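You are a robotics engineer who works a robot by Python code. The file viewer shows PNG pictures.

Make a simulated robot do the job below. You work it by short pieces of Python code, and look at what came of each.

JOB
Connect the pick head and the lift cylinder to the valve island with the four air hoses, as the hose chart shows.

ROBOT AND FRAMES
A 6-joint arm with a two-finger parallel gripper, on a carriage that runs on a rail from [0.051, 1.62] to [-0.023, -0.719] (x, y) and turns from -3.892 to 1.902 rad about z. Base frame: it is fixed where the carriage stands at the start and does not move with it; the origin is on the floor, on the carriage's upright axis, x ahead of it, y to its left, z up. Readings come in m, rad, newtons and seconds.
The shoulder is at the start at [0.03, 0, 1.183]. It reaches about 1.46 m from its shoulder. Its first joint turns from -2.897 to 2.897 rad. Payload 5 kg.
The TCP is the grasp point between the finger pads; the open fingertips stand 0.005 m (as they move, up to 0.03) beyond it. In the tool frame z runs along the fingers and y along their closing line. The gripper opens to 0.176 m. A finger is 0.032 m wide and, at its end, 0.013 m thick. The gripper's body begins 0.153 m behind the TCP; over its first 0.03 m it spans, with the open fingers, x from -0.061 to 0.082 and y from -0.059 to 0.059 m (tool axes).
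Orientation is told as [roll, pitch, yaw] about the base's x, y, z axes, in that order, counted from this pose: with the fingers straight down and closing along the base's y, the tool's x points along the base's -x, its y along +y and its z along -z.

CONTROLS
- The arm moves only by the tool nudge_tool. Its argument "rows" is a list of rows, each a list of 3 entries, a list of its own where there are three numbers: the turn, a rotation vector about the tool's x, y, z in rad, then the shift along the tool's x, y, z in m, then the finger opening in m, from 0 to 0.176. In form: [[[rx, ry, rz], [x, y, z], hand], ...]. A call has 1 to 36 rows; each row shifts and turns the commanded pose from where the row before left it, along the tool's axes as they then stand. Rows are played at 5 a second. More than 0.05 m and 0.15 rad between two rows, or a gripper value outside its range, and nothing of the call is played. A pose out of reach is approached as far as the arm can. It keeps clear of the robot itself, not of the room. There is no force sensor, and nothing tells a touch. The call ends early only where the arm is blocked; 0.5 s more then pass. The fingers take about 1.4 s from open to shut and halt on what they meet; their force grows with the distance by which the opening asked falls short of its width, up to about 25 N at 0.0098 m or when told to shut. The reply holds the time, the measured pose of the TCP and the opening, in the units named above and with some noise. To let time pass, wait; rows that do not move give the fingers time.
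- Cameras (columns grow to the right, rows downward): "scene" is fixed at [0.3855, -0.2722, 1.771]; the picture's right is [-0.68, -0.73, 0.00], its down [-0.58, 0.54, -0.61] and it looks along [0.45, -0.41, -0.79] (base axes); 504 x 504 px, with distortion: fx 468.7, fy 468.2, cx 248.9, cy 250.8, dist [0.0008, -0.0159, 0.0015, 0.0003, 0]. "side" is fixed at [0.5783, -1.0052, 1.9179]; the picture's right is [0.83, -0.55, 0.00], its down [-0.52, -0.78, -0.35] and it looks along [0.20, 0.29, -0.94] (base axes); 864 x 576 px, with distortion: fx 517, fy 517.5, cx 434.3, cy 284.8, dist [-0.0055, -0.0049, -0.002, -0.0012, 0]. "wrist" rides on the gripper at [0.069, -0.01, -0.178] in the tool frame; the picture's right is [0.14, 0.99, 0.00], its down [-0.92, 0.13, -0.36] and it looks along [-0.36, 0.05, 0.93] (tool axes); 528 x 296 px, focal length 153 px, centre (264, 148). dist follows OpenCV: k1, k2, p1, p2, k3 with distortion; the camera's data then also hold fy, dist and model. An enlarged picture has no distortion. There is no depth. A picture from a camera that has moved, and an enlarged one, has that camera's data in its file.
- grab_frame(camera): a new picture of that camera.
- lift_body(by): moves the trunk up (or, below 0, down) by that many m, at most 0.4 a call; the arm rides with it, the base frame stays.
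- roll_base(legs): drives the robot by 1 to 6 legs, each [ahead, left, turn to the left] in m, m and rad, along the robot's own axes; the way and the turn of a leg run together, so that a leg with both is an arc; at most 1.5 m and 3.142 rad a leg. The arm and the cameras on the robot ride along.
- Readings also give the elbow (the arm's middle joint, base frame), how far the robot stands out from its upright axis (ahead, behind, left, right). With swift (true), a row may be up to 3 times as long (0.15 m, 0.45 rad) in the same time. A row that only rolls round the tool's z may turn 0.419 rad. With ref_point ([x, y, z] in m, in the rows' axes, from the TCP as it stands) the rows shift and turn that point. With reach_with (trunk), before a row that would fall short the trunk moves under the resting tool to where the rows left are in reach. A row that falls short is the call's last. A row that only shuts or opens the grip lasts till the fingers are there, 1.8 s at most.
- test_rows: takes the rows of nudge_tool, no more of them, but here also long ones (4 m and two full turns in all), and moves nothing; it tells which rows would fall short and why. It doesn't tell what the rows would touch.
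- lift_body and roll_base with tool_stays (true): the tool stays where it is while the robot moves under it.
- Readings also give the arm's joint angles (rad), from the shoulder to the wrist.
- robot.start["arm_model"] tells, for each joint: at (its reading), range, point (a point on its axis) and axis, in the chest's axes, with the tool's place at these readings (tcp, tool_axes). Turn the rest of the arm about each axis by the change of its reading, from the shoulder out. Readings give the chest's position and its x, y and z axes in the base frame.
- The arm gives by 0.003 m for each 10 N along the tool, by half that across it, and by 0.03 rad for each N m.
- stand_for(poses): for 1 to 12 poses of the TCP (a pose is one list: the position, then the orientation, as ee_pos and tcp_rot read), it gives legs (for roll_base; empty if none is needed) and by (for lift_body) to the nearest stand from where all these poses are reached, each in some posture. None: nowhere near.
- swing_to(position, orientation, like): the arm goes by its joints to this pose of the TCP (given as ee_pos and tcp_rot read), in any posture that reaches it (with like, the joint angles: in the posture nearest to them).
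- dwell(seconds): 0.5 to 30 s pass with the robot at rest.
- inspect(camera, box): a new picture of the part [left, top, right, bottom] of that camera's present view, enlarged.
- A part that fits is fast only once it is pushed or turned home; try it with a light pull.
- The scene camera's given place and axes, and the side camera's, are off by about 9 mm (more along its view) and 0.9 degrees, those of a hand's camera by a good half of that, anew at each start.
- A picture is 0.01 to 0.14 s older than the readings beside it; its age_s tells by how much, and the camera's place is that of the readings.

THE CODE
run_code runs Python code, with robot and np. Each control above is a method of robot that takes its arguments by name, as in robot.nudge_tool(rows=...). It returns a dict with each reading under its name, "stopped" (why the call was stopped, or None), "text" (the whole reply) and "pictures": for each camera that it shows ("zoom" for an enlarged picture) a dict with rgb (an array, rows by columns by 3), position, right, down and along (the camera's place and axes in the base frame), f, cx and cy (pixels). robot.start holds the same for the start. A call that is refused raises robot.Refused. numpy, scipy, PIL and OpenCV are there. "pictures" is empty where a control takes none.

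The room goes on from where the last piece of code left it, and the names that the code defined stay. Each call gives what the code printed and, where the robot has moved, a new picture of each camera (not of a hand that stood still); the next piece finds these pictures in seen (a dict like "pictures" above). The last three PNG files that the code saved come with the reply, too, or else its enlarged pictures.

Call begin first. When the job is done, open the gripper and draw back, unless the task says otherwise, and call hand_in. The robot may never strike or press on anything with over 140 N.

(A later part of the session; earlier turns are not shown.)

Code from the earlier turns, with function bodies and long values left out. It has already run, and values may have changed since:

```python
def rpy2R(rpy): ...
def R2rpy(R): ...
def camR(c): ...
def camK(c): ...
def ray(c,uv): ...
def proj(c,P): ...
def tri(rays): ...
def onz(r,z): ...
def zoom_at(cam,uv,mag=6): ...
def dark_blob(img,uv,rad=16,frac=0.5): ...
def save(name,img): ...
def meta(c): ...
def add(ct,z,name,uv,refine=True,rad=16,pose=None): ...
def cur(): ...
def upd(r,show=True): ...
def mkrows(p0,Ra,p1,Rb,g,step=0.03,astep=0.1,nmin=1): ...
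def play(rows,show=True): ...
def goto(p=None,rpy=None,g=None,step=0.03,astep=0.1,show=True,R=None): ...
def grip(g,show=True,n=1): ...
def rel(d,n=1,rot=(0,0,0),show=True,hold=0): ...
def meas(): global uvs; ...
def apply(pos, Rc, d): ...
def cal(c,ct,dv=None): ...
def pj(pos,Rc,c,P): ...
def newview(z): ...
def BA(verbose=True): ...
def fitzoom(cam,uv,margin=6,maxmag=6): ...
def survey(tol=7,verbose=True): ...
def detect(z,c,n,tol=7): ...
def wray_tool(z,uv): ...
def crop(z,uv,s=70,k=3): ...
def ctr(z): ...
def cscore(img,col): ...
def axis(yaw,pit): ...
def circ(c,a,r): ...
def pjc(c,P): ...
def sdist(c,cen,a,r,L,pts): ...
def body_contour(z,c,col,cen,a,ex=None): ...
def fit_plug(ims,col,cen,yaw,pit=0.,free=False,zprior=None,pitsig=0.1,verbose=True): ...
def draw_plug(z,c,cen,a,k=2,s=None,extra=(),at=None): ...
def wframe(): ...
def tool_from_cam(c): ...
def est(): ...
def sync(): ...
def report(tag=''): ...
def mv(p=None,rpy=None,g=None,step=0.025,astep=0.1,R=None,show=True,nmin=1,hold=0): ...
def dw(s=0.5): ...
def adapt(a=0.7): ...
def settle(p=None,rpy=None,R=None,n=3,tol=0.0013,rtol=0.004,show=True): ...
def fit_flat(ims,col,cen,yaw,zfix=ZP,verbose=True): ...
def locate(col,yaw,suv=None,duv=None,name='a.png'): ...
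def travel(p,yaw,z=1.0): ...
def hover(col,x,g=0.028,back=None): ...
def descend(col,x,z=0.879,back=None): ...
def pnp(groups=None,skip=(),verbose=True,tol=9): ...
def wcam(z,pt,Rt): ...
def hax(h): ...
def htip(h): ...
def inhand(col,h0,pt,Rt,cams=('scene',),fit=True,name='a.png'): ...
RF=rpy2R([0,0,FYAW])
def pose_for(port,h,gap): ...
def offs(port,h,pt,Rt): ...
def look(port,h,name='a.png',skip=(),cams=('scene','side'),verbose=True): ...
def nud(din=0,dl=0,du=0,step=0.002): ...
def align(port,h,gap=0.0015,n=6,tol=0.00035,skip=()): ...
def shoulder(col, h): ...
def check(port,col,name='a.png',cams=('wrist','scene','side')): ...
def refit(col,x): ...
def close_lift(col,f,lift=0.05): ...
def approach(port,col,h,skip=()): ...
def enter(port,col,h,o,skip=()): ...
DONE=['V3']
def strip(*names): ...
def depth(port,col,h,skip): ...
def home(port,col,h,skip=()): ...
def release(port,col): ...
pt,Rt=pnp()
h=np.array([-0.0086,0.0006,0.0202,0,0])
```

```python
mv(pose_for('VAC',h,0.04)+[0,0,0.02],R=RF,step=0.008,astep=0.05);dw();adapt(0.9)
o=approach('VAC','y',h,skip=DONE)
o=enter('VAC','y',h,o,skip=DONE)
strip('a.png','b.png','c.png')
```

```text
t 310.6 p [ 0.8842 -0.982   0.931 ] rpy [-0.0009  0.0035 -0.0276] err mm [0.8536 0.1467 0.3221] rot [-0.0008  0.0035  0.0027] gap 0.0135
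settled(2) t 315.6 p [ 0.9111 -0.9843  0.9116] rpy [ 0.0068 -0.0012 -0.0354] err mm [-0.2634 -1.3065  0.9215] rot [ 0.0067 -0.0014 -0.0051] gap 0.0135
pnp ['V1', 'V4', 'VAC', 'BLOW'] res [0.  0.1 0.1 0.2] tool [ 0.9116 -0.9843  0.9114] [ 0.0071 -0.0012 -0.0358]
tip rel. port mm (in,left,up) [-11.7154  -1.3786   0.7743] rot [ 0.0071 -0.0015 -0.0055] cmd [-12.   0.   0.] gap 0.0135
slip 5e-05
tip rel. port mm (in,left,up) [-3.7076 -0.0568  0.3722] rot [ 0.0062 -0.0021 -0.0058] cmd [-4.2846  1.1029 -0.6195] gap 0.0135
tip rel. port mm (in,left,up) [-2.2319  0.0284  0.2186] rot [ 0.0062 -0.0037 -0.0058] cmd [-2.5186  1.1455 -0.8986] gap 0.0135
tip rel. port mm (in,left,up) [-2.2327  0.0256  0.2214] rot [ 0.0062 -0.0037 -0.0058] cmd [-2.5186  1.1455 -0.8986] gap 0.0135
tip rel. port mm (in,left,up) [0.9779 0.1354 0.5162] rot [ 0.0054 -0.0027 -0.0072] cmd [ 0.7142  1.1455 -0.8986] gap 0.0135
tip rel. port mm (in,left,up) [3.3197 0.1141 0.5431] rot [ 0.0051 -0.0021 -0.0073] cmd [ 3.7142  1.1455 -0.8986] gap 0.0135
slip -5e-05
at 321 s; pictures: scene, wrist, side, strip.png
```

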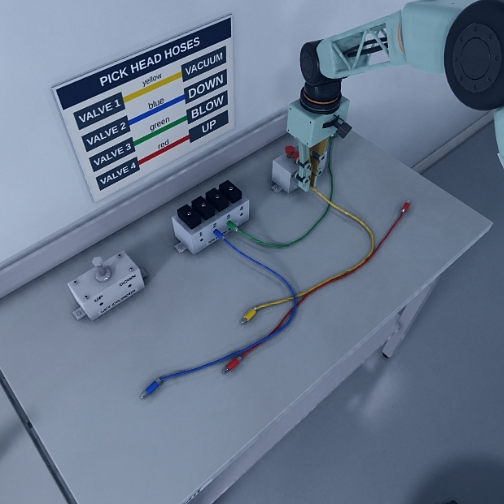

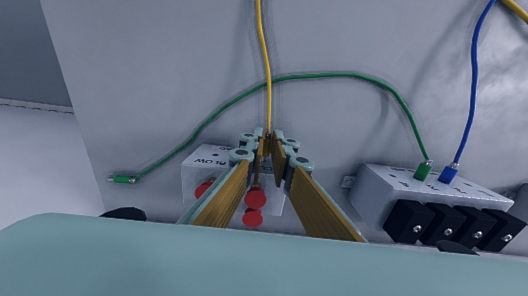

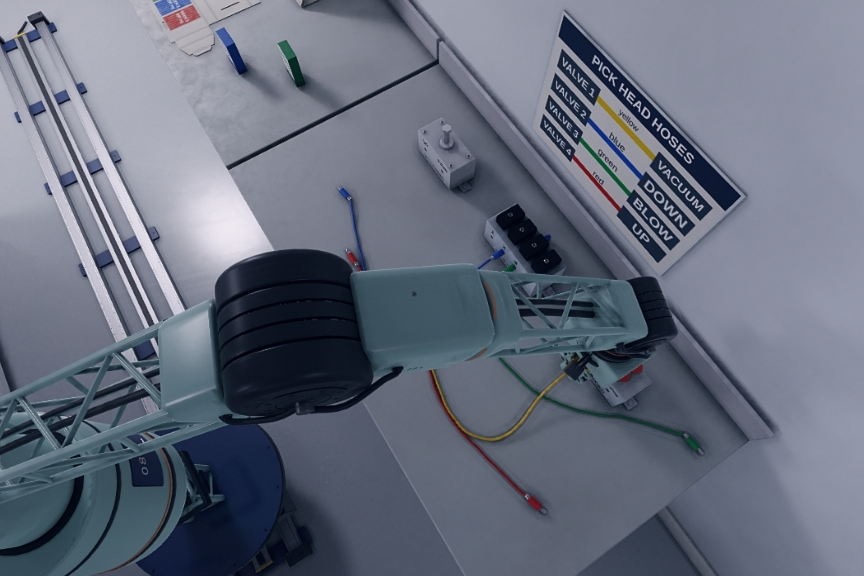

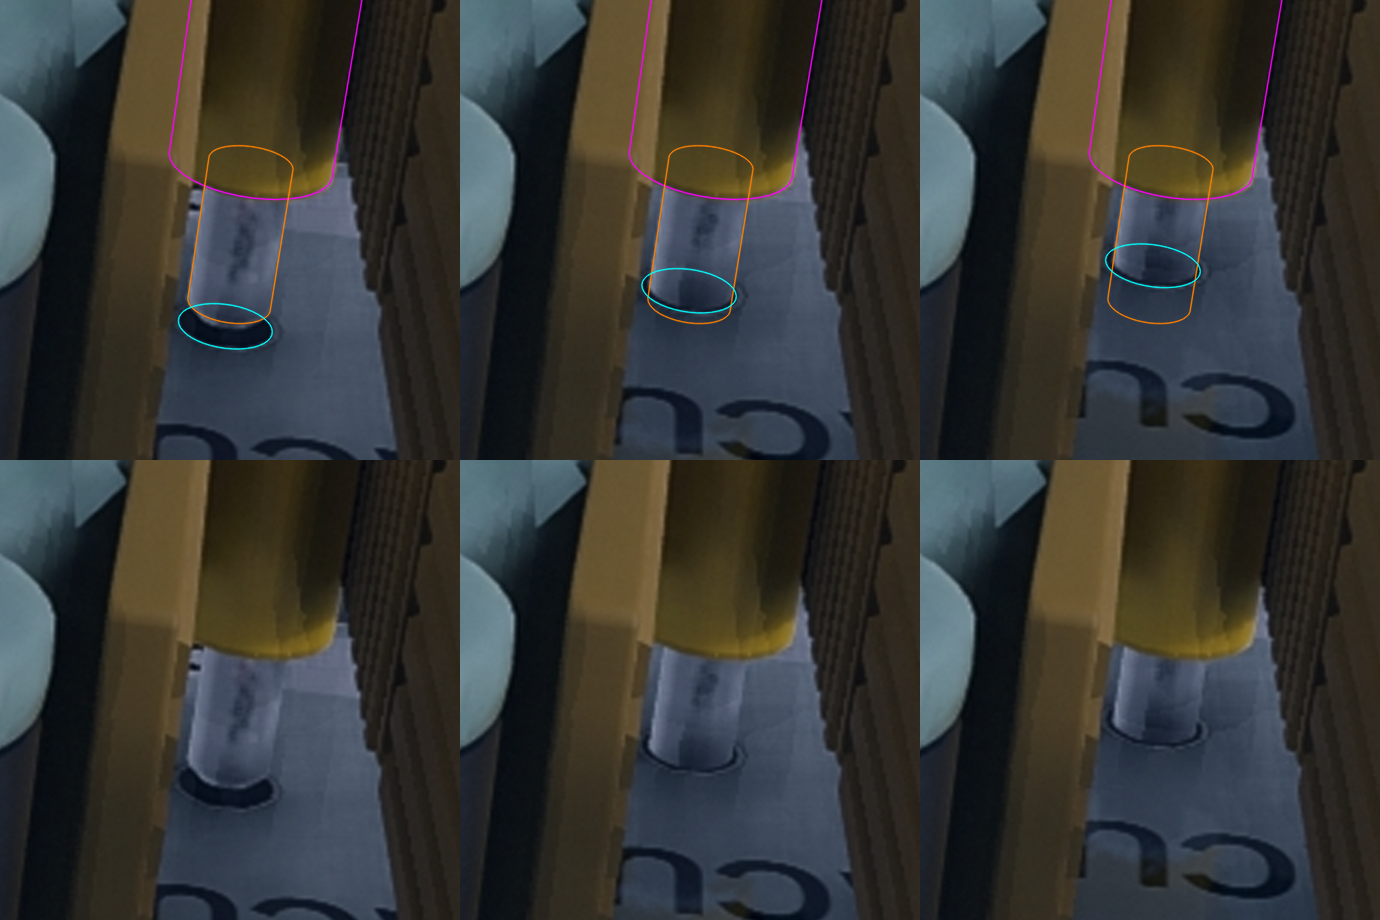

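```python
ok=home('VAC','y',h,DONE);print(ok)
if ok: release('VAC','y')
```

```text
tip rel. port mm (in,left,up) [3.3155 0.1218 0.5326] rot [ 0.0051 -0.0021 -0.0073] cmd [ 3.7142  1.1455 -0.8986] gap 0.0135
    depth 3.52 slip -0.20 lag 0.40
tip rel. port mm (in,left,up) [7.2892 0.0792 0.4525] rot [ 0.0049 -0.0003 -0.0077] cmd [ 9.7142  1.1455 -0.8986] gap 0.0135
    depth 7.49 slip -0.20 lag 2.42
tip rel. port mm (in,left,up) [8.6031 0.0747 0.4939] rot [ 0.0063  0.0042 -0.0062] cmd [12.2142  1.1455 -0.8986] gap 0.0135
    depth 8.80 slip -0.20 lag 3.61
tip rel. port mm (in,left,up) [10.7645  0.0662  0.5488] rot [ 0.0066  0.0026 -0.0055] cmd [14.7142  1.1455 -0.8986] gap 0.0135
    depth 10.96 slip -0.20 lag 3.95
tip rel. port mm (in,left,up) [13.0957 -0.0149  0.445 ] rot [ 0.0064  0.0016 -0.0054] cmd [17.2142  1.1455 -0.8986] gap 0.0135
    depth 13.30 slip -0.20 lag 4.12
tip rel. port mm (in,left,up) [13.1214  0.0042  0.3095] rot [ 0.0071  0.0085 -0.0054] cmd [19.0142  1.1455 -0.8986] gap 0.0135
    depth 13.22 slip -0.10 lag 5.89
tip rel. port mm (in,left,up) [13.0045  0.0118  0.4286] rot [ 0.0054 -0.0102 -0.0064] cmd [10.52    1.1455 -0.8986] gap 0.0135
    depth 13.10 slip -0.10 lag -2.48
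pull test held
tip rel. port mm (in,left,up) [13.0963  0.0319  0.3767] rot [ 0.0035  0.006  -0.0031] cmd [17.02    1.1455 -0.8986] gap 0.0135
    depth 13.20 slip -0.10 lag 3.92
tip rel. port mm (in,left,up) [13.0472  0.0496  0.5203] rot [ 0.0005 -0.001  -0.0044] cmd [13.4949  1.1455 -0.8986] gap 0.0135
    depth 13.25 slip -0.20 lag 0.45
True
t 331.5 pos [0.9349, -0.9825, 0.9103] rot [-0.001, 0.001, -0.035] gap 0.0225
at 337 s; pictures: scene, wrist, side, a.png
```

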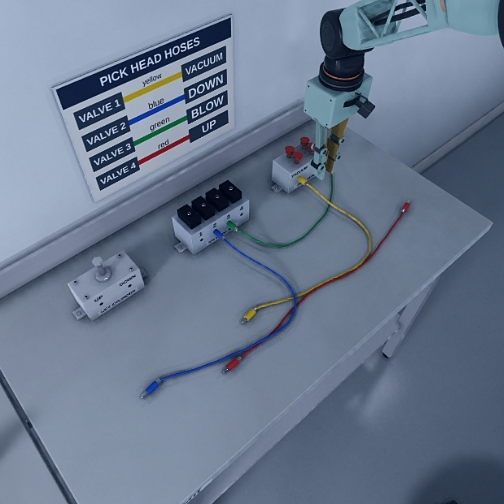

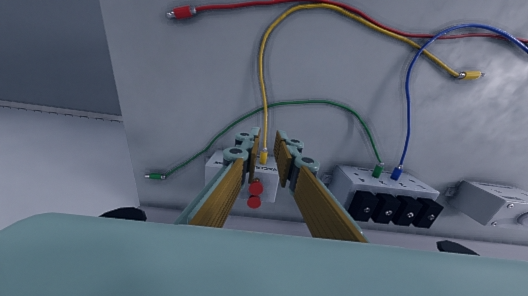

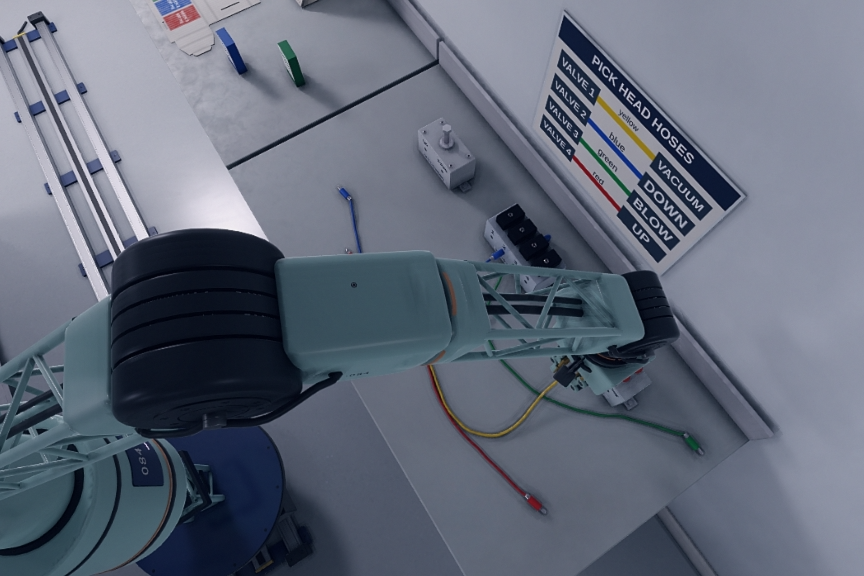

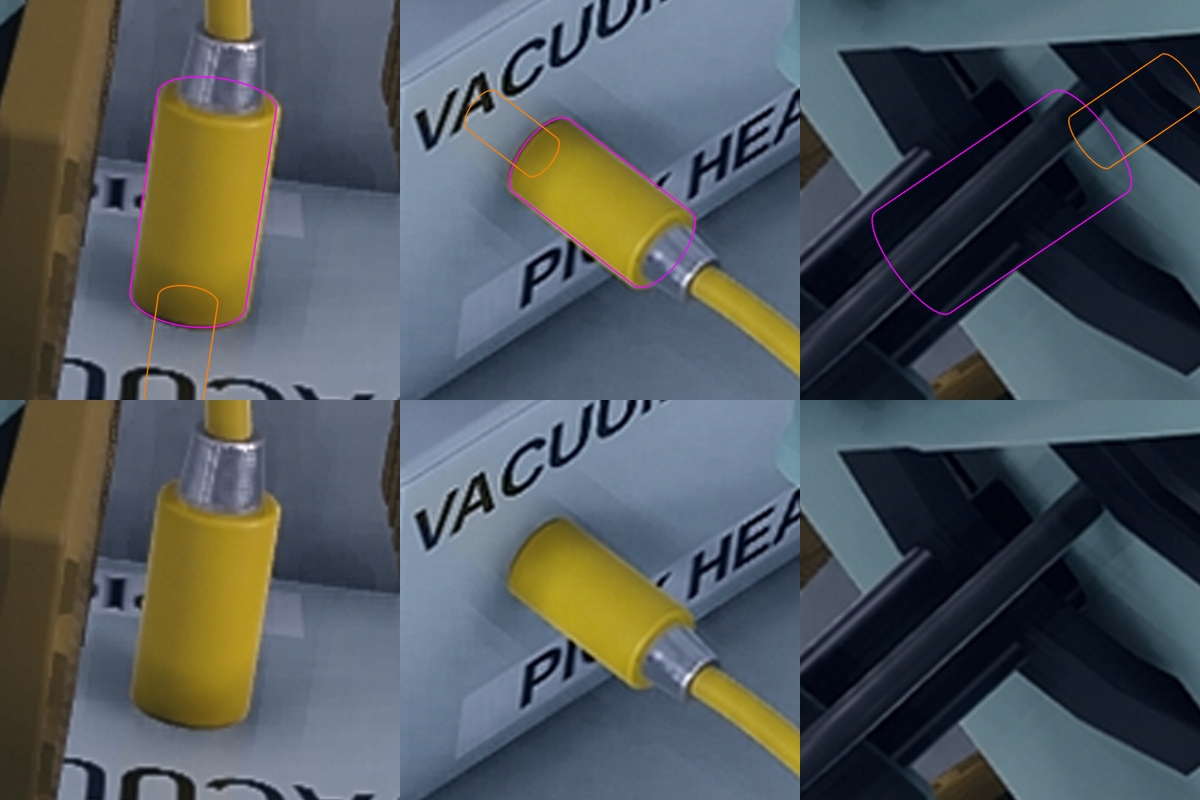

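```python
def goto_plug(col,x,g=0.024):
    f=hover(col,x,g=g)
    d=np.linalg.norm(x[:2]-f[:2]);print('agree',d,x[3]-f[3])
    assert d<0.003 and abs(x[3]-f[3])<0.06
    x2=x.copy();x2[:2]=(x[:2]+f[:2])/2;x2[3]=(x[3]+f[3])/2
    descend(col,x2,z=0.8785);return x2
x=locate('y',1.55,(249,315),None,name='c.png')
f=goto_plug('y',x)
```

```text
y [ 0.7529 -0.6169  0.8577  1.6967  0.    ] med 0.19
settled(2) t 346.2 p [ 0.7546 -0.6266  0.9138] rpy [0.0053 0.0031 1.6994] err mm [ 0.4885 -0.3978 -1.1846] rot [-0.0037  0.0048  0.0027] gap 0.0237
y [ 0.7523 -0.6162  0.8577  1.6987  0.    ] med 0.37
agree 0.001004009057625694 -0.002030753270792829
settled(1) t 348.3 p [ 0.7543 -0.6249  0.891 ] rpy [-0.0024 -0.0037  1.6993] err mm [ 0.5414  0.8941 -1.037 ] rot [ 0.004  -0.0019  0.0016] gap 0.0237
 t 349.6 p [ 0.7548 -0.625   0.8798] rpy [-0.0018 -0.0024  1.6993] err mm [1.0513 0.7239 1.3212] rot [ 0.0027 -0.0015  0.0016] gap 0.0237
y [ 0.753  -0.6175  0.8577  1.7029  0.    ] med 0.24
plug in tool [-0.0085  0.0015  0.0223] dyaw 0.0035900952567995414
at 350 s; pictures: scene, wrist, side, c.png, a.png, b.png
```

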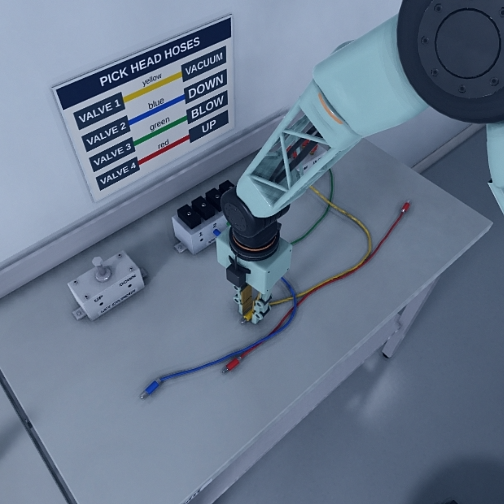

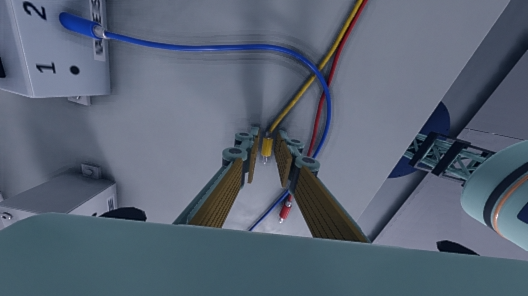

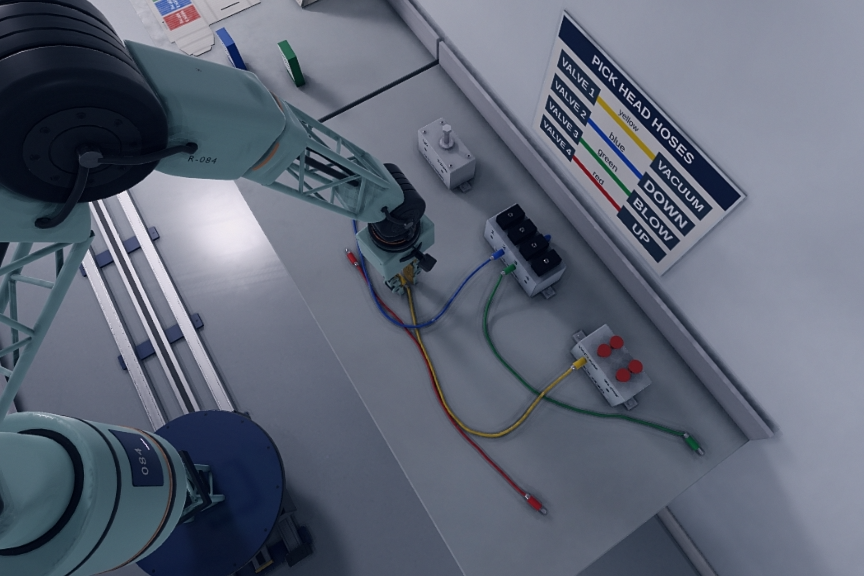

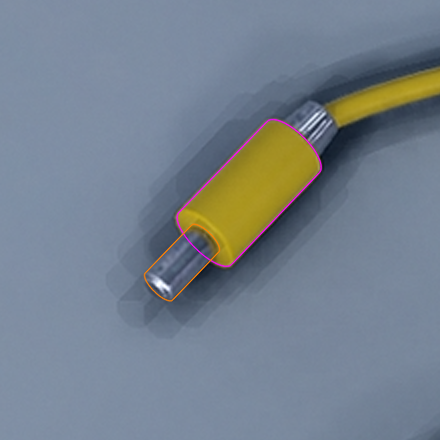

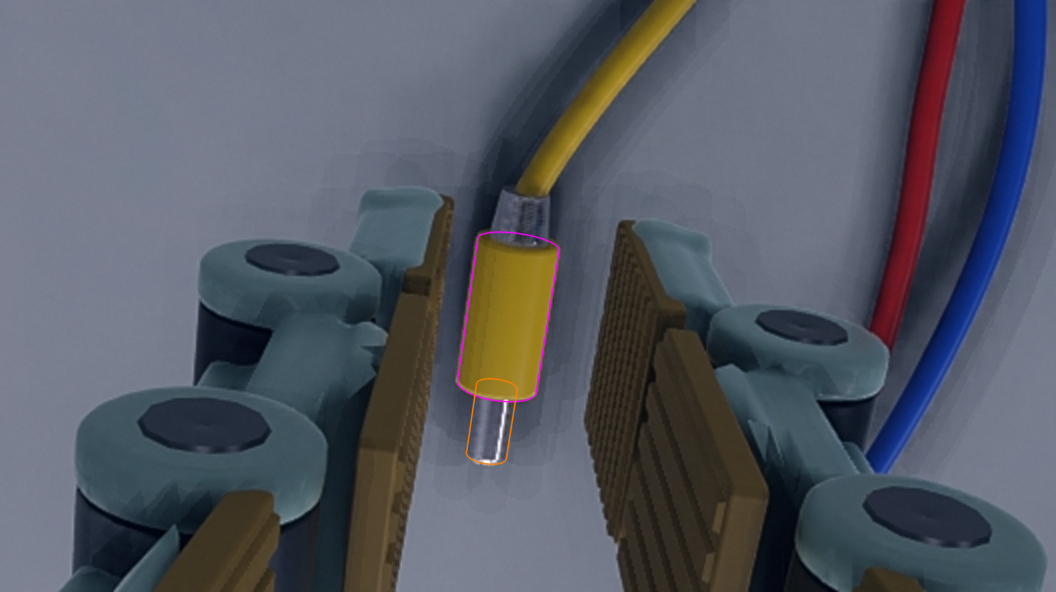

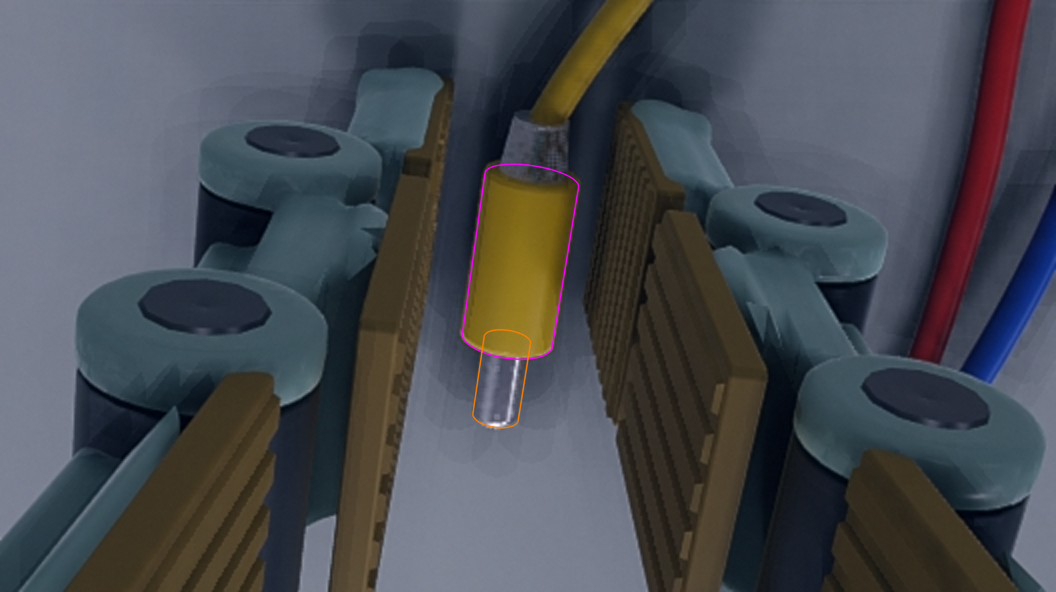

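```python
h=close_lift('y',f,0.03)
pt,Rt=pnp();h=inhand('y',h,pt,Rt,cams=('scene',),fit=True)
```

```text
t 350.6 pos [0.7546, -0.6258, 0.8784] rot [-0.003, -0.004, 1.697] gap 0.0134  
pnp ['V1'] res [0.] tool [ 0.7548 -0.6244  0.8781] [-0.0051 -0.0036  1.698 ]
h0 [-0.008   0.0005  0.0204  0.      0.    ]
inhand [-0.008   0.0006  0.0203  0.      0.    ] tip [-0.0337  0.0006  0.0203]
pnp ['DOWN', 'cFR'] res [0.2 0.6] tool [ 0.7541 -0.6244  0.908 ] [-0.0043 -0.0051  1.6991]
inhand [-0.0079  0.0004  0.0201  0.      0.    ] tip [-0.0336  0.0004  0.0201]
at 353 s; pictures: scene, wrist, side, c.png, a.png
```

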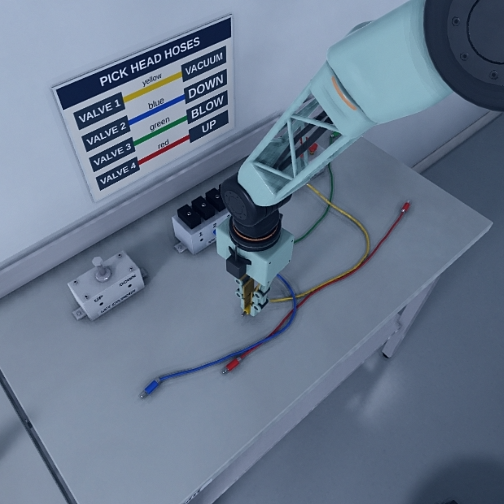

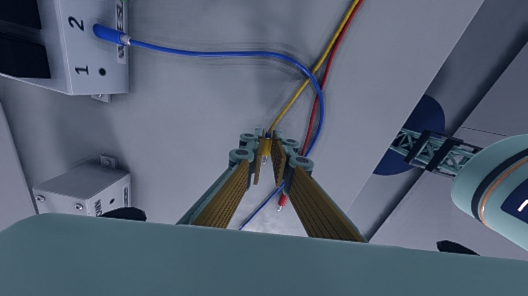

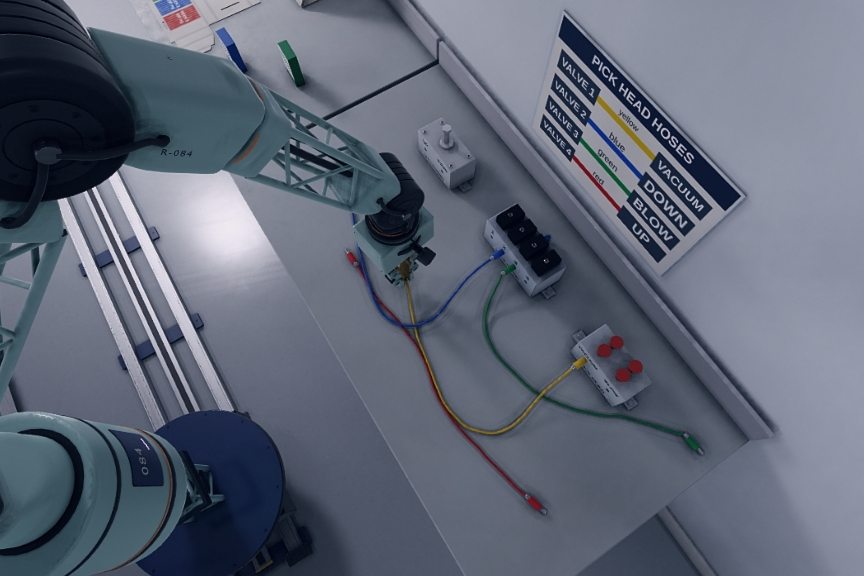

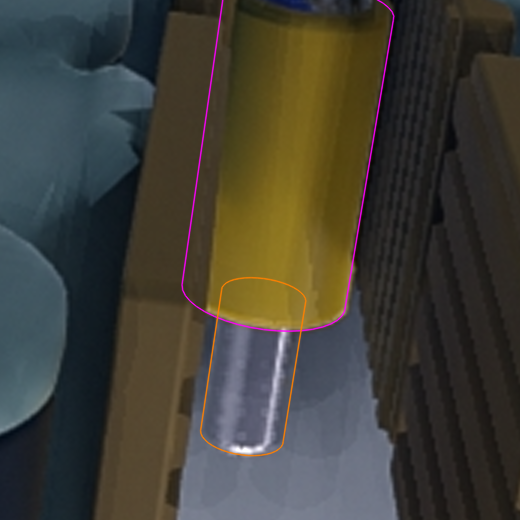

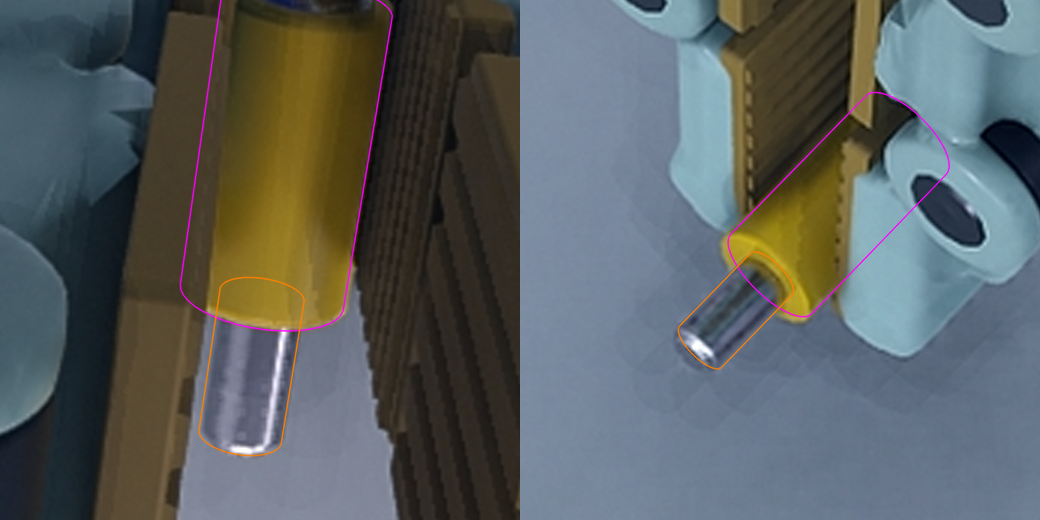

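```python
h=np.array([-0.0081,0.0005,0.0205,0,0])
mv([0.82,-0.625,0.92],[0,0,0.8],step=0.01,astep=0.06,show=False)
mv(pose_for('V1',h,0.045)+[0,0,0.01],R=RF,step=0.01,astep=0.06);dw();adapt(0.9)
o=approach('V1','y',h,skip=DONE)
o=enter('V1','y',h,o,skip=DONE)
strip('a.png','b.png','c.png')
```

```text
t 359.5 p [ 0.8895 -0.653   0.9211] rpy [ 0.006  -0.0018 -0.0265] err mm [0.7717 1.7605 0.1091] rot [ 0.006  -0.0019  0.0038] gap 0.014
settled(2) t 364.3 p [ 0.923  -0.6551  0.9116] rpy [ 0.0064  0.0017 -0.0372] err mm [1.2712 0.6866 0.6408] rot [ 0.0065  0.0015 -0.0069] gap 0.0133
pnp ['UP', 'DOWN', 'cFL', 'cFR', 'cBR', 'V4', 's1', 's4'] res [0.1 0.4 0.4 0.2 0.4 0.1 0.2 0.1] tool [ 0.9224 -0.655   0.9115] [ 0.0064  0.0016 -0.0367]
tip rel. port mm (in,left,up) [-11.4024   0.7507   0.5187] rot [ 0.0064  0.0014 -0.0064] cmd [-12.   0.   0.] gap 0.0133
slip 0.00025
tip rel. port mm (in,left,up) [-3.7344  0.3693  1.6225] rot [ 0.0063  0.     -0.0062] cmd [-4.5976 -0.6005 -0.415 ] gap 0.0133
tip rel. port mm (in,left,up) [-2.5448 -0.6807  0.2062] rot [ 0.0068  0.0004 -0.0059] cmd [-2.8101 -0.8775 -1.6319] gap 0.0133
tip rel. port mm (in,left,up) [-1.9214  0.1367 -0.8116] rot [ 0.0065  0.0013 -0.0062] cmd [-1.9742 -0.367  -1.7865] gap 0.0133
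tip rel. port mm (in,left,up) [-1.0874 -0.5778  0.0828] rot [ 0.0068  0.0003 -0.0059] cmd [-1.6371 -0.4695 -1.1778] gap 0.0133
tip rel. port mm (in,left,up) [-1.9225  0.127   1.2026] rot [ 0.0062  0.0001 -0.0062] cmd [-1.9672 -0.0362 -1.2399] gap 0.0133
tip rel. port mm (in,left,up) [-1.8542  0.1242  0.0206] rot [ 0.0066 -0.0009 -0.006 ] cmd [-1.6292 -0.1315 -2.1418] gap 0.0133
tip rel. port mm (in,left,up) [-1.8547  0.1229  0.0203] rot [ 0.0066 -0.0009 -0.006 ] cmd [-1.6292 -0.1315 -2.1418] gap 0.0133
tip rel. port mm (in,left,up) [ 1.2608  0.3334 -0.5669] rot [ 0.0064 -0.     -0.006 ] cmd [ 1.2256 -0.1315 -2.1418] gap 0.0133
tip rel. port mm (in,left,up) [ 3.9186 -0.086  -0.2154] rot [ 0.0076  0.0014 -0.0043] cmd [ 4.2256 -0.1315 -2.1418] gap 0.0133
slip 0.00015
at 374 s; pictures: scene, wrist, side, strip.png
```

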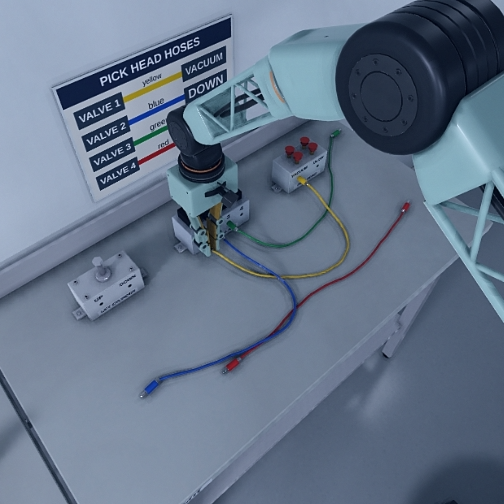

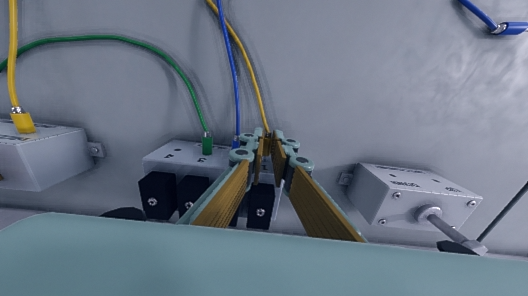

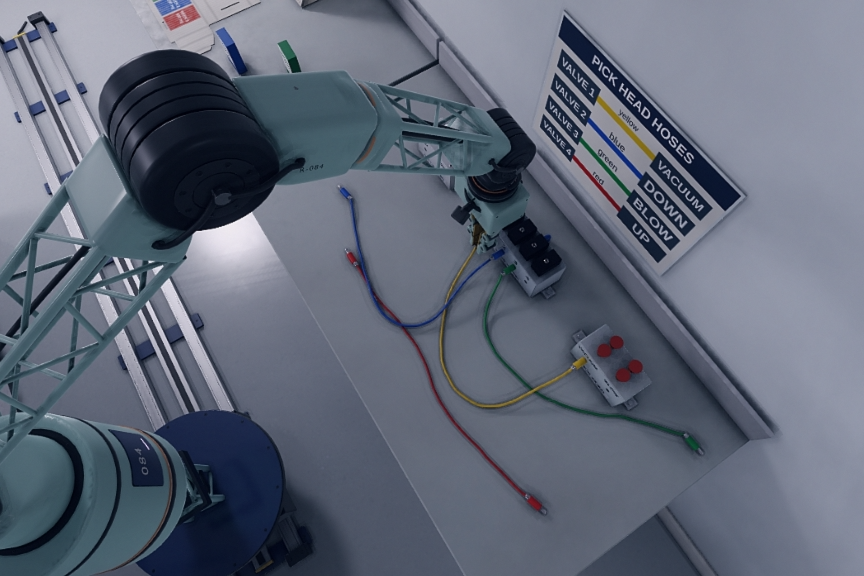

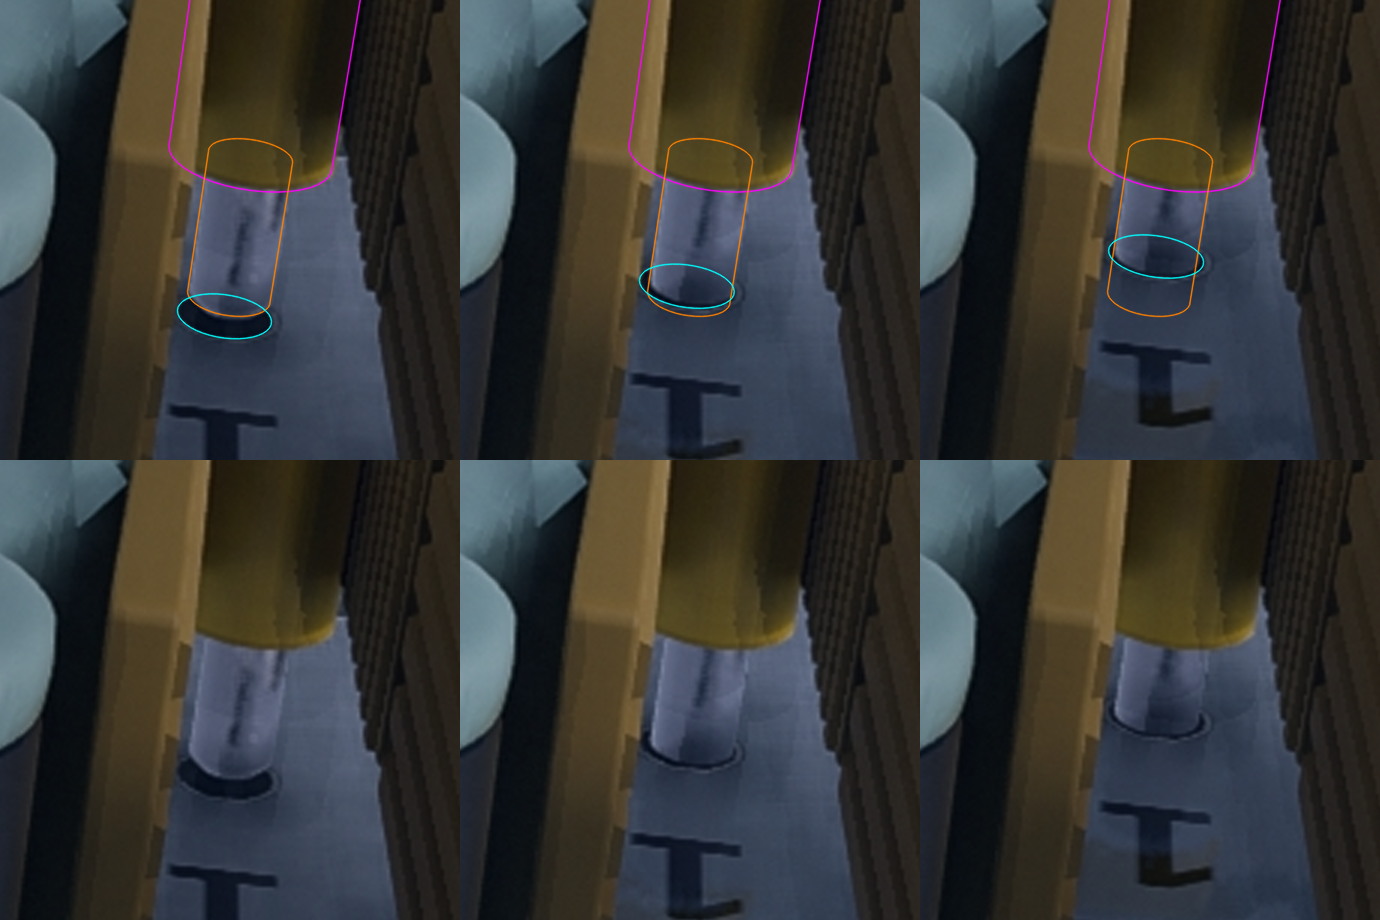

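```python
ok=home('V1','y',h,DONE);print(ok)
if ok: release('V1','y')
```

```text
tip rel. port mm (in,left,up) [ 3.9179 -0.0777 -0.2133] rot [ 0.0076  0.0014 -0.0043] cmd [ 4.2256 -0.1315 -2.1418] gap 0.0133
    depth 3.92 slip 0.00 lag 0.31
tip rel. port mm (in,left,up) [ 8.349  -0.061  -0.1879] rot [ 0.0068  0.0039 -0.0058] cmd [10.2256 -0.1315 -2.1418] gap 0.0133
    depth 8.35 slip 0.00 lag 1.88
tip rel. port mm (in,left,up) [ 9.3767 -0.005  -0.1948] rot [ 0.0061  0.0073 -0.0068] cmd [12.7256 -0.1315 -2.1418] gap 0.0133
    depth 9.38 slip 0.00 lag 3.35
tip rel. port mm (in,left,up) [12.0959 -0.0149 -0.1807] rot [ 0.0057  0.0078 -0.0071] cmd [15.2256 -0.1315 -2.1418] gap 0.0133
    depth 12.10 slip 0.00 lag 3.13
tip rel. port mm (in,left,up) [13.6822 -0.0373 -0.2261] rot [ 0.0053  0.0088 -0.0073] cmd [17.7256 -0.1315 -2.1418] gap 0.0133
    depth 13.68 slip 0.00 lag 4.04
tip rel. port mm (in,left,up) [13.7504 -0.0551 -0.2766] rot [ 0.0068  0.0101 -0.0052] cmd [19.5256 -0.1315 -2.1418] gap 0.0133
    depth 13.65 slip 0.10 lag 5.78
tip rel. port mm (in,left,up) [13.6996 -0.0184 -0.1745] rot [ 0.005  -0.0006 -0.0074] cmd [11.0582 -0.1315 -2.1418] gap 0.0133
    depth 13.70 slip 0.00 lag -2.64
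pull test held
tip rel. port mm (in,left,up) [13.7176 -0.0291 -0.2472] rot [ 0.0063  0.0051 -0.0061] cmd [17.5582 -0.1315 -2.1418] gap 0.0133
    depth 13.72 slip 0.00 lag 3.84
tip rel. port mm (in,left,up) [13.6962  0.0041 -0.1985] rot [ 0.0075  0.0006 -0.0046] cmd [14.0253 -0.1315 -2.1418] gap 0.0133
    depth 13.70 slip 0.00 lag 0.33
True
t 384.6 pos [0.9486, -0.6568, 0.9106] rot [-0.001, 0.009, -0.036] gap 0.0224
at 390 s; pictures: scene, wrist, side, a.png
```

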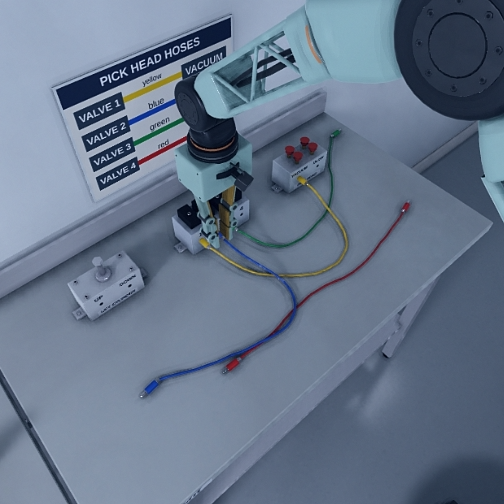

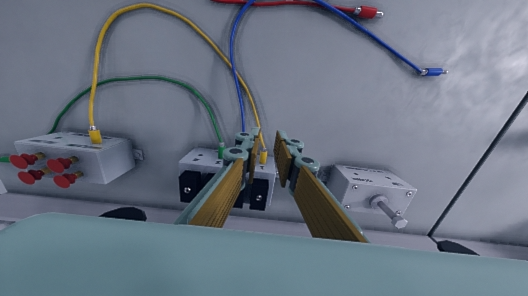

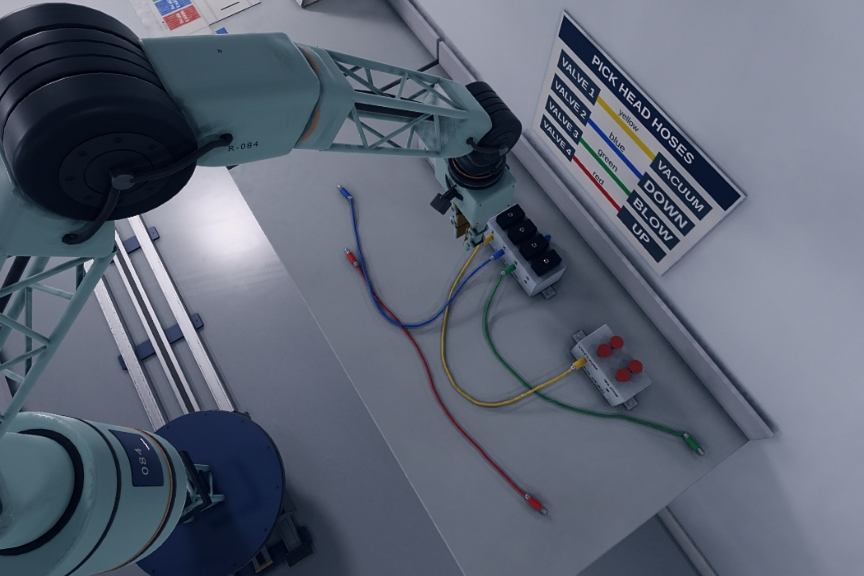

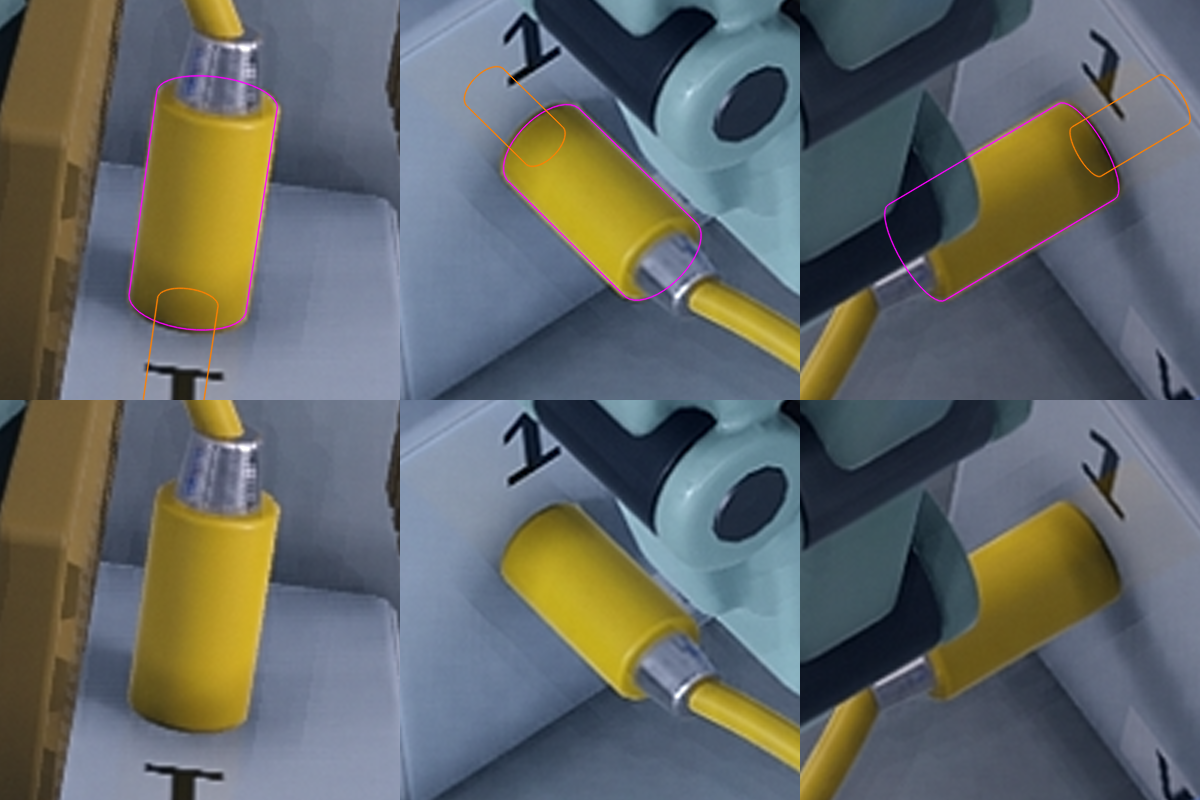

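```python
x=locate('b',1.7,(153,386),(345,194),name='c.png')
f=goto_plug('b',x)
```

```text
b [ 0.7642 -0.3593  0.858   1.678   0.    ] med 0.36
settled(2) t 399.6 p [ 0.7644 -0.3696  0.9147] rpy [-0.0053  0.004   1.6822] err mm [-0.8248 -1.0572 -0.3154] rot [-0.0034 -0.0057  0.0042] gap 0.0241
b [ 0.7641 -0.3591  0.8577  1.6774  0.    ] med 0.4
agree 0.00024172807868130095 0.0006693192747668775
settled(1) t 401.7 p [ 0.7654 -0.369   0.8926] rpy [ 0.0009 -0.0032  1.6725] err mm [ 0.2985 -0.5012  0.6117] rot [ 0.0031  0.0012 -0.0051] gap 0.0241
 t 403.2 p [ 0.7658 -0.3678  0.8791] rpy [ 0.0002 -0.0029  1.6718] err mm [0.6888 0.6267 0.6449] rot [ 0.0028  0.0005 -0.0059] gap 0.0241
b [ 0.7646 -0.359   0.8577  1.6748  0.    ] med 0.29
plug in tool [-0.0087  0.0006  0.0223] dyaw 0.0030429161564469176
at 403 s; pictures: scene, wrist, side, c.png, a.png, b.png
```

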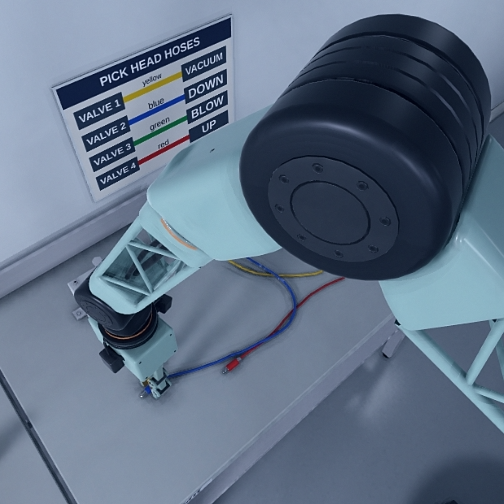

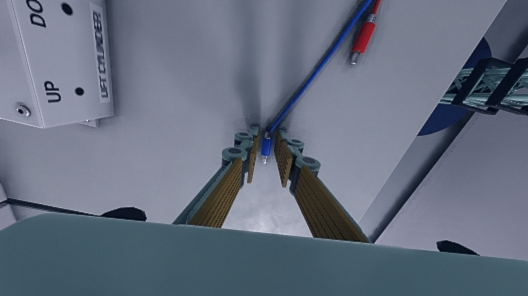

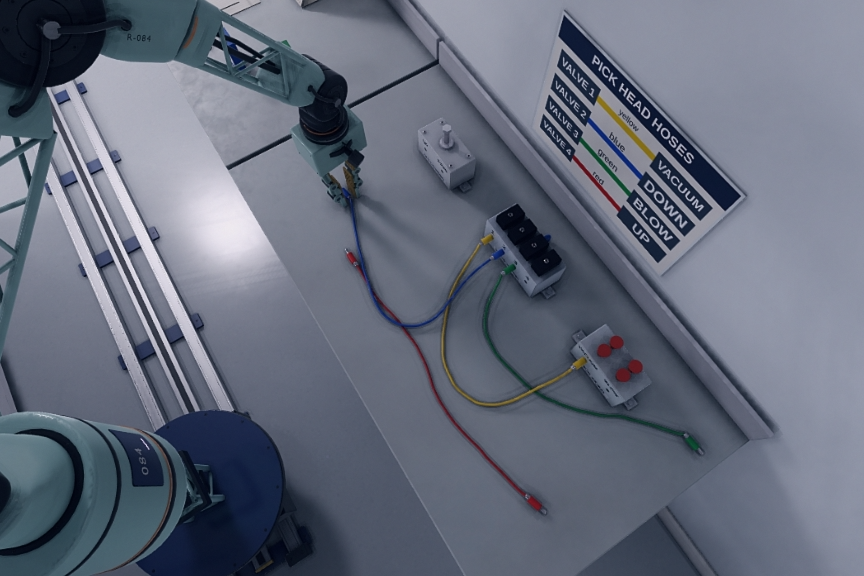

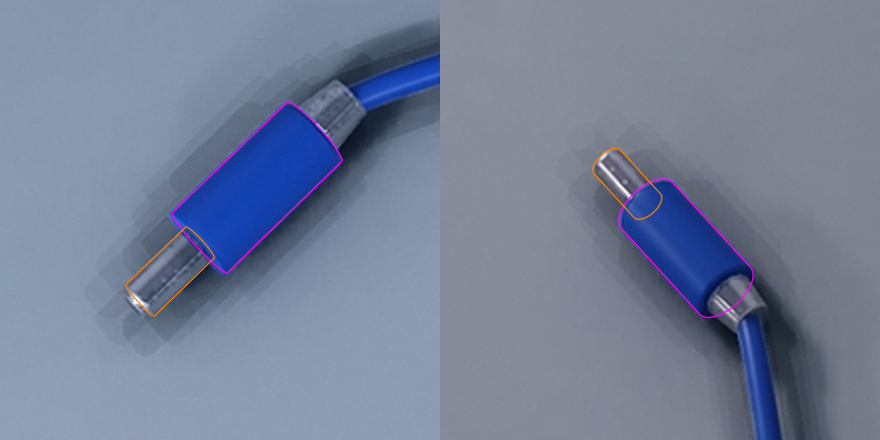

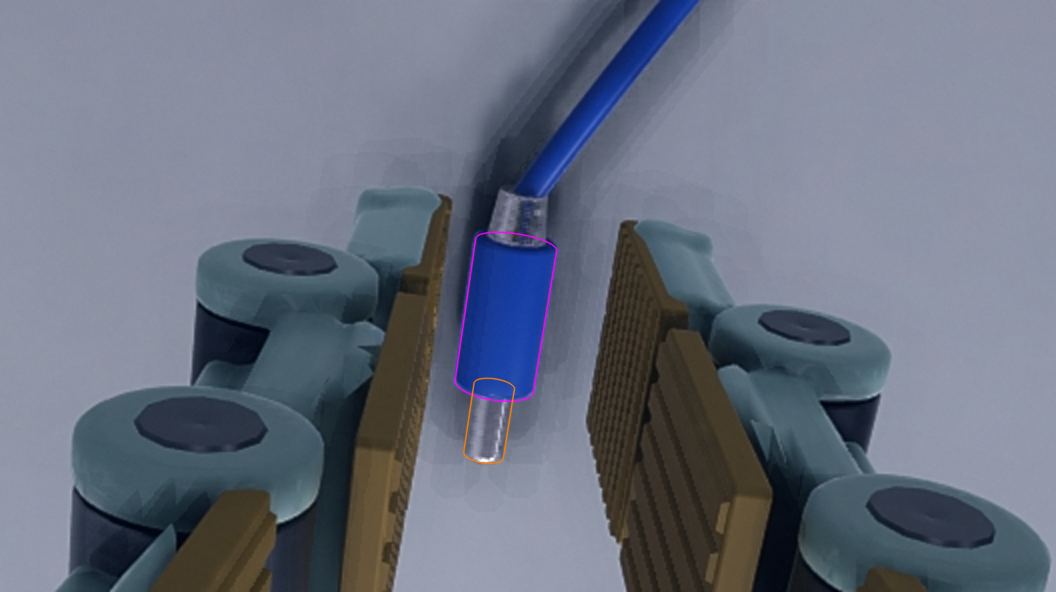

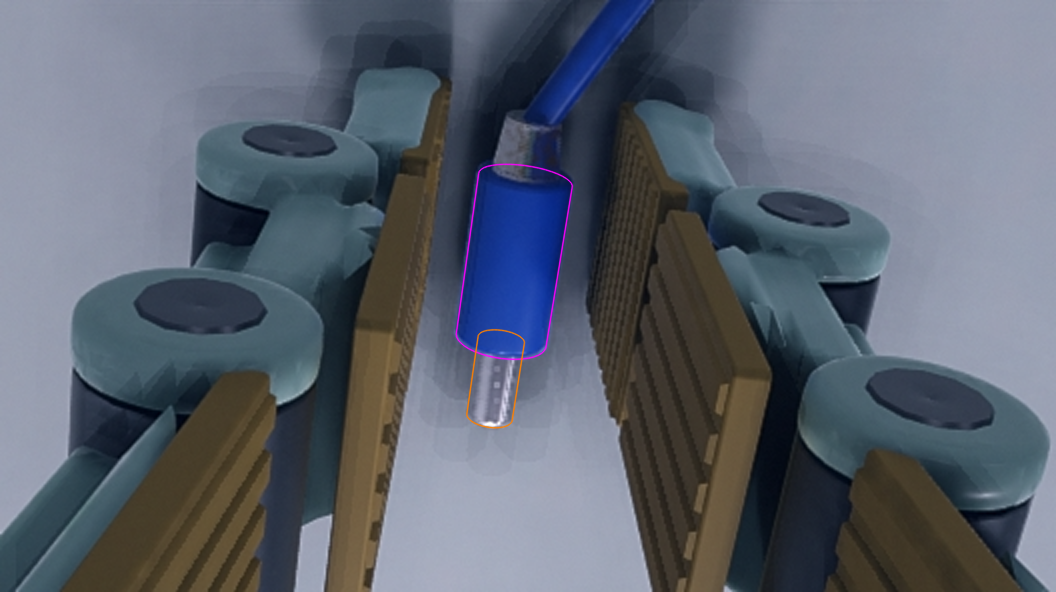

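```python
h=close_lift('b',f,0.035)
pt,Rt=pnp();h=inhand('b',h,pt,Rt,cams=('scene',),fit=True)
```

```text
t 404.1 pos [0.7656, -0.3681, 0.8783] rot [-0.001, -0.004, 1.672] gap 0.0137  
pnp ['UP'] res [0.1] tool [ 0.7651 -0.3669  0.8793] [ 0.0008 -0.0031  1.6722]
h0 [-0.0076  0.0005  0.0214  0.      0.    ]
inhand [-0.0082  0.0006  0.0212  0.      0.    ] tip [-0.0338  0.0006  0.0212]
pnp ['UP', 'DOWN'] res [0.1 0.1] tool [ 0.766  -0.3674  0.9118] [0.0045 0.0029 1.674 ]
inhand [-0.0083  0.0006  0.0214  0.      0.    ] tip [-0.0339  0.0006  0.0214]
at 407 s; pictures: scene, wrist, side, c.png, a.png
```

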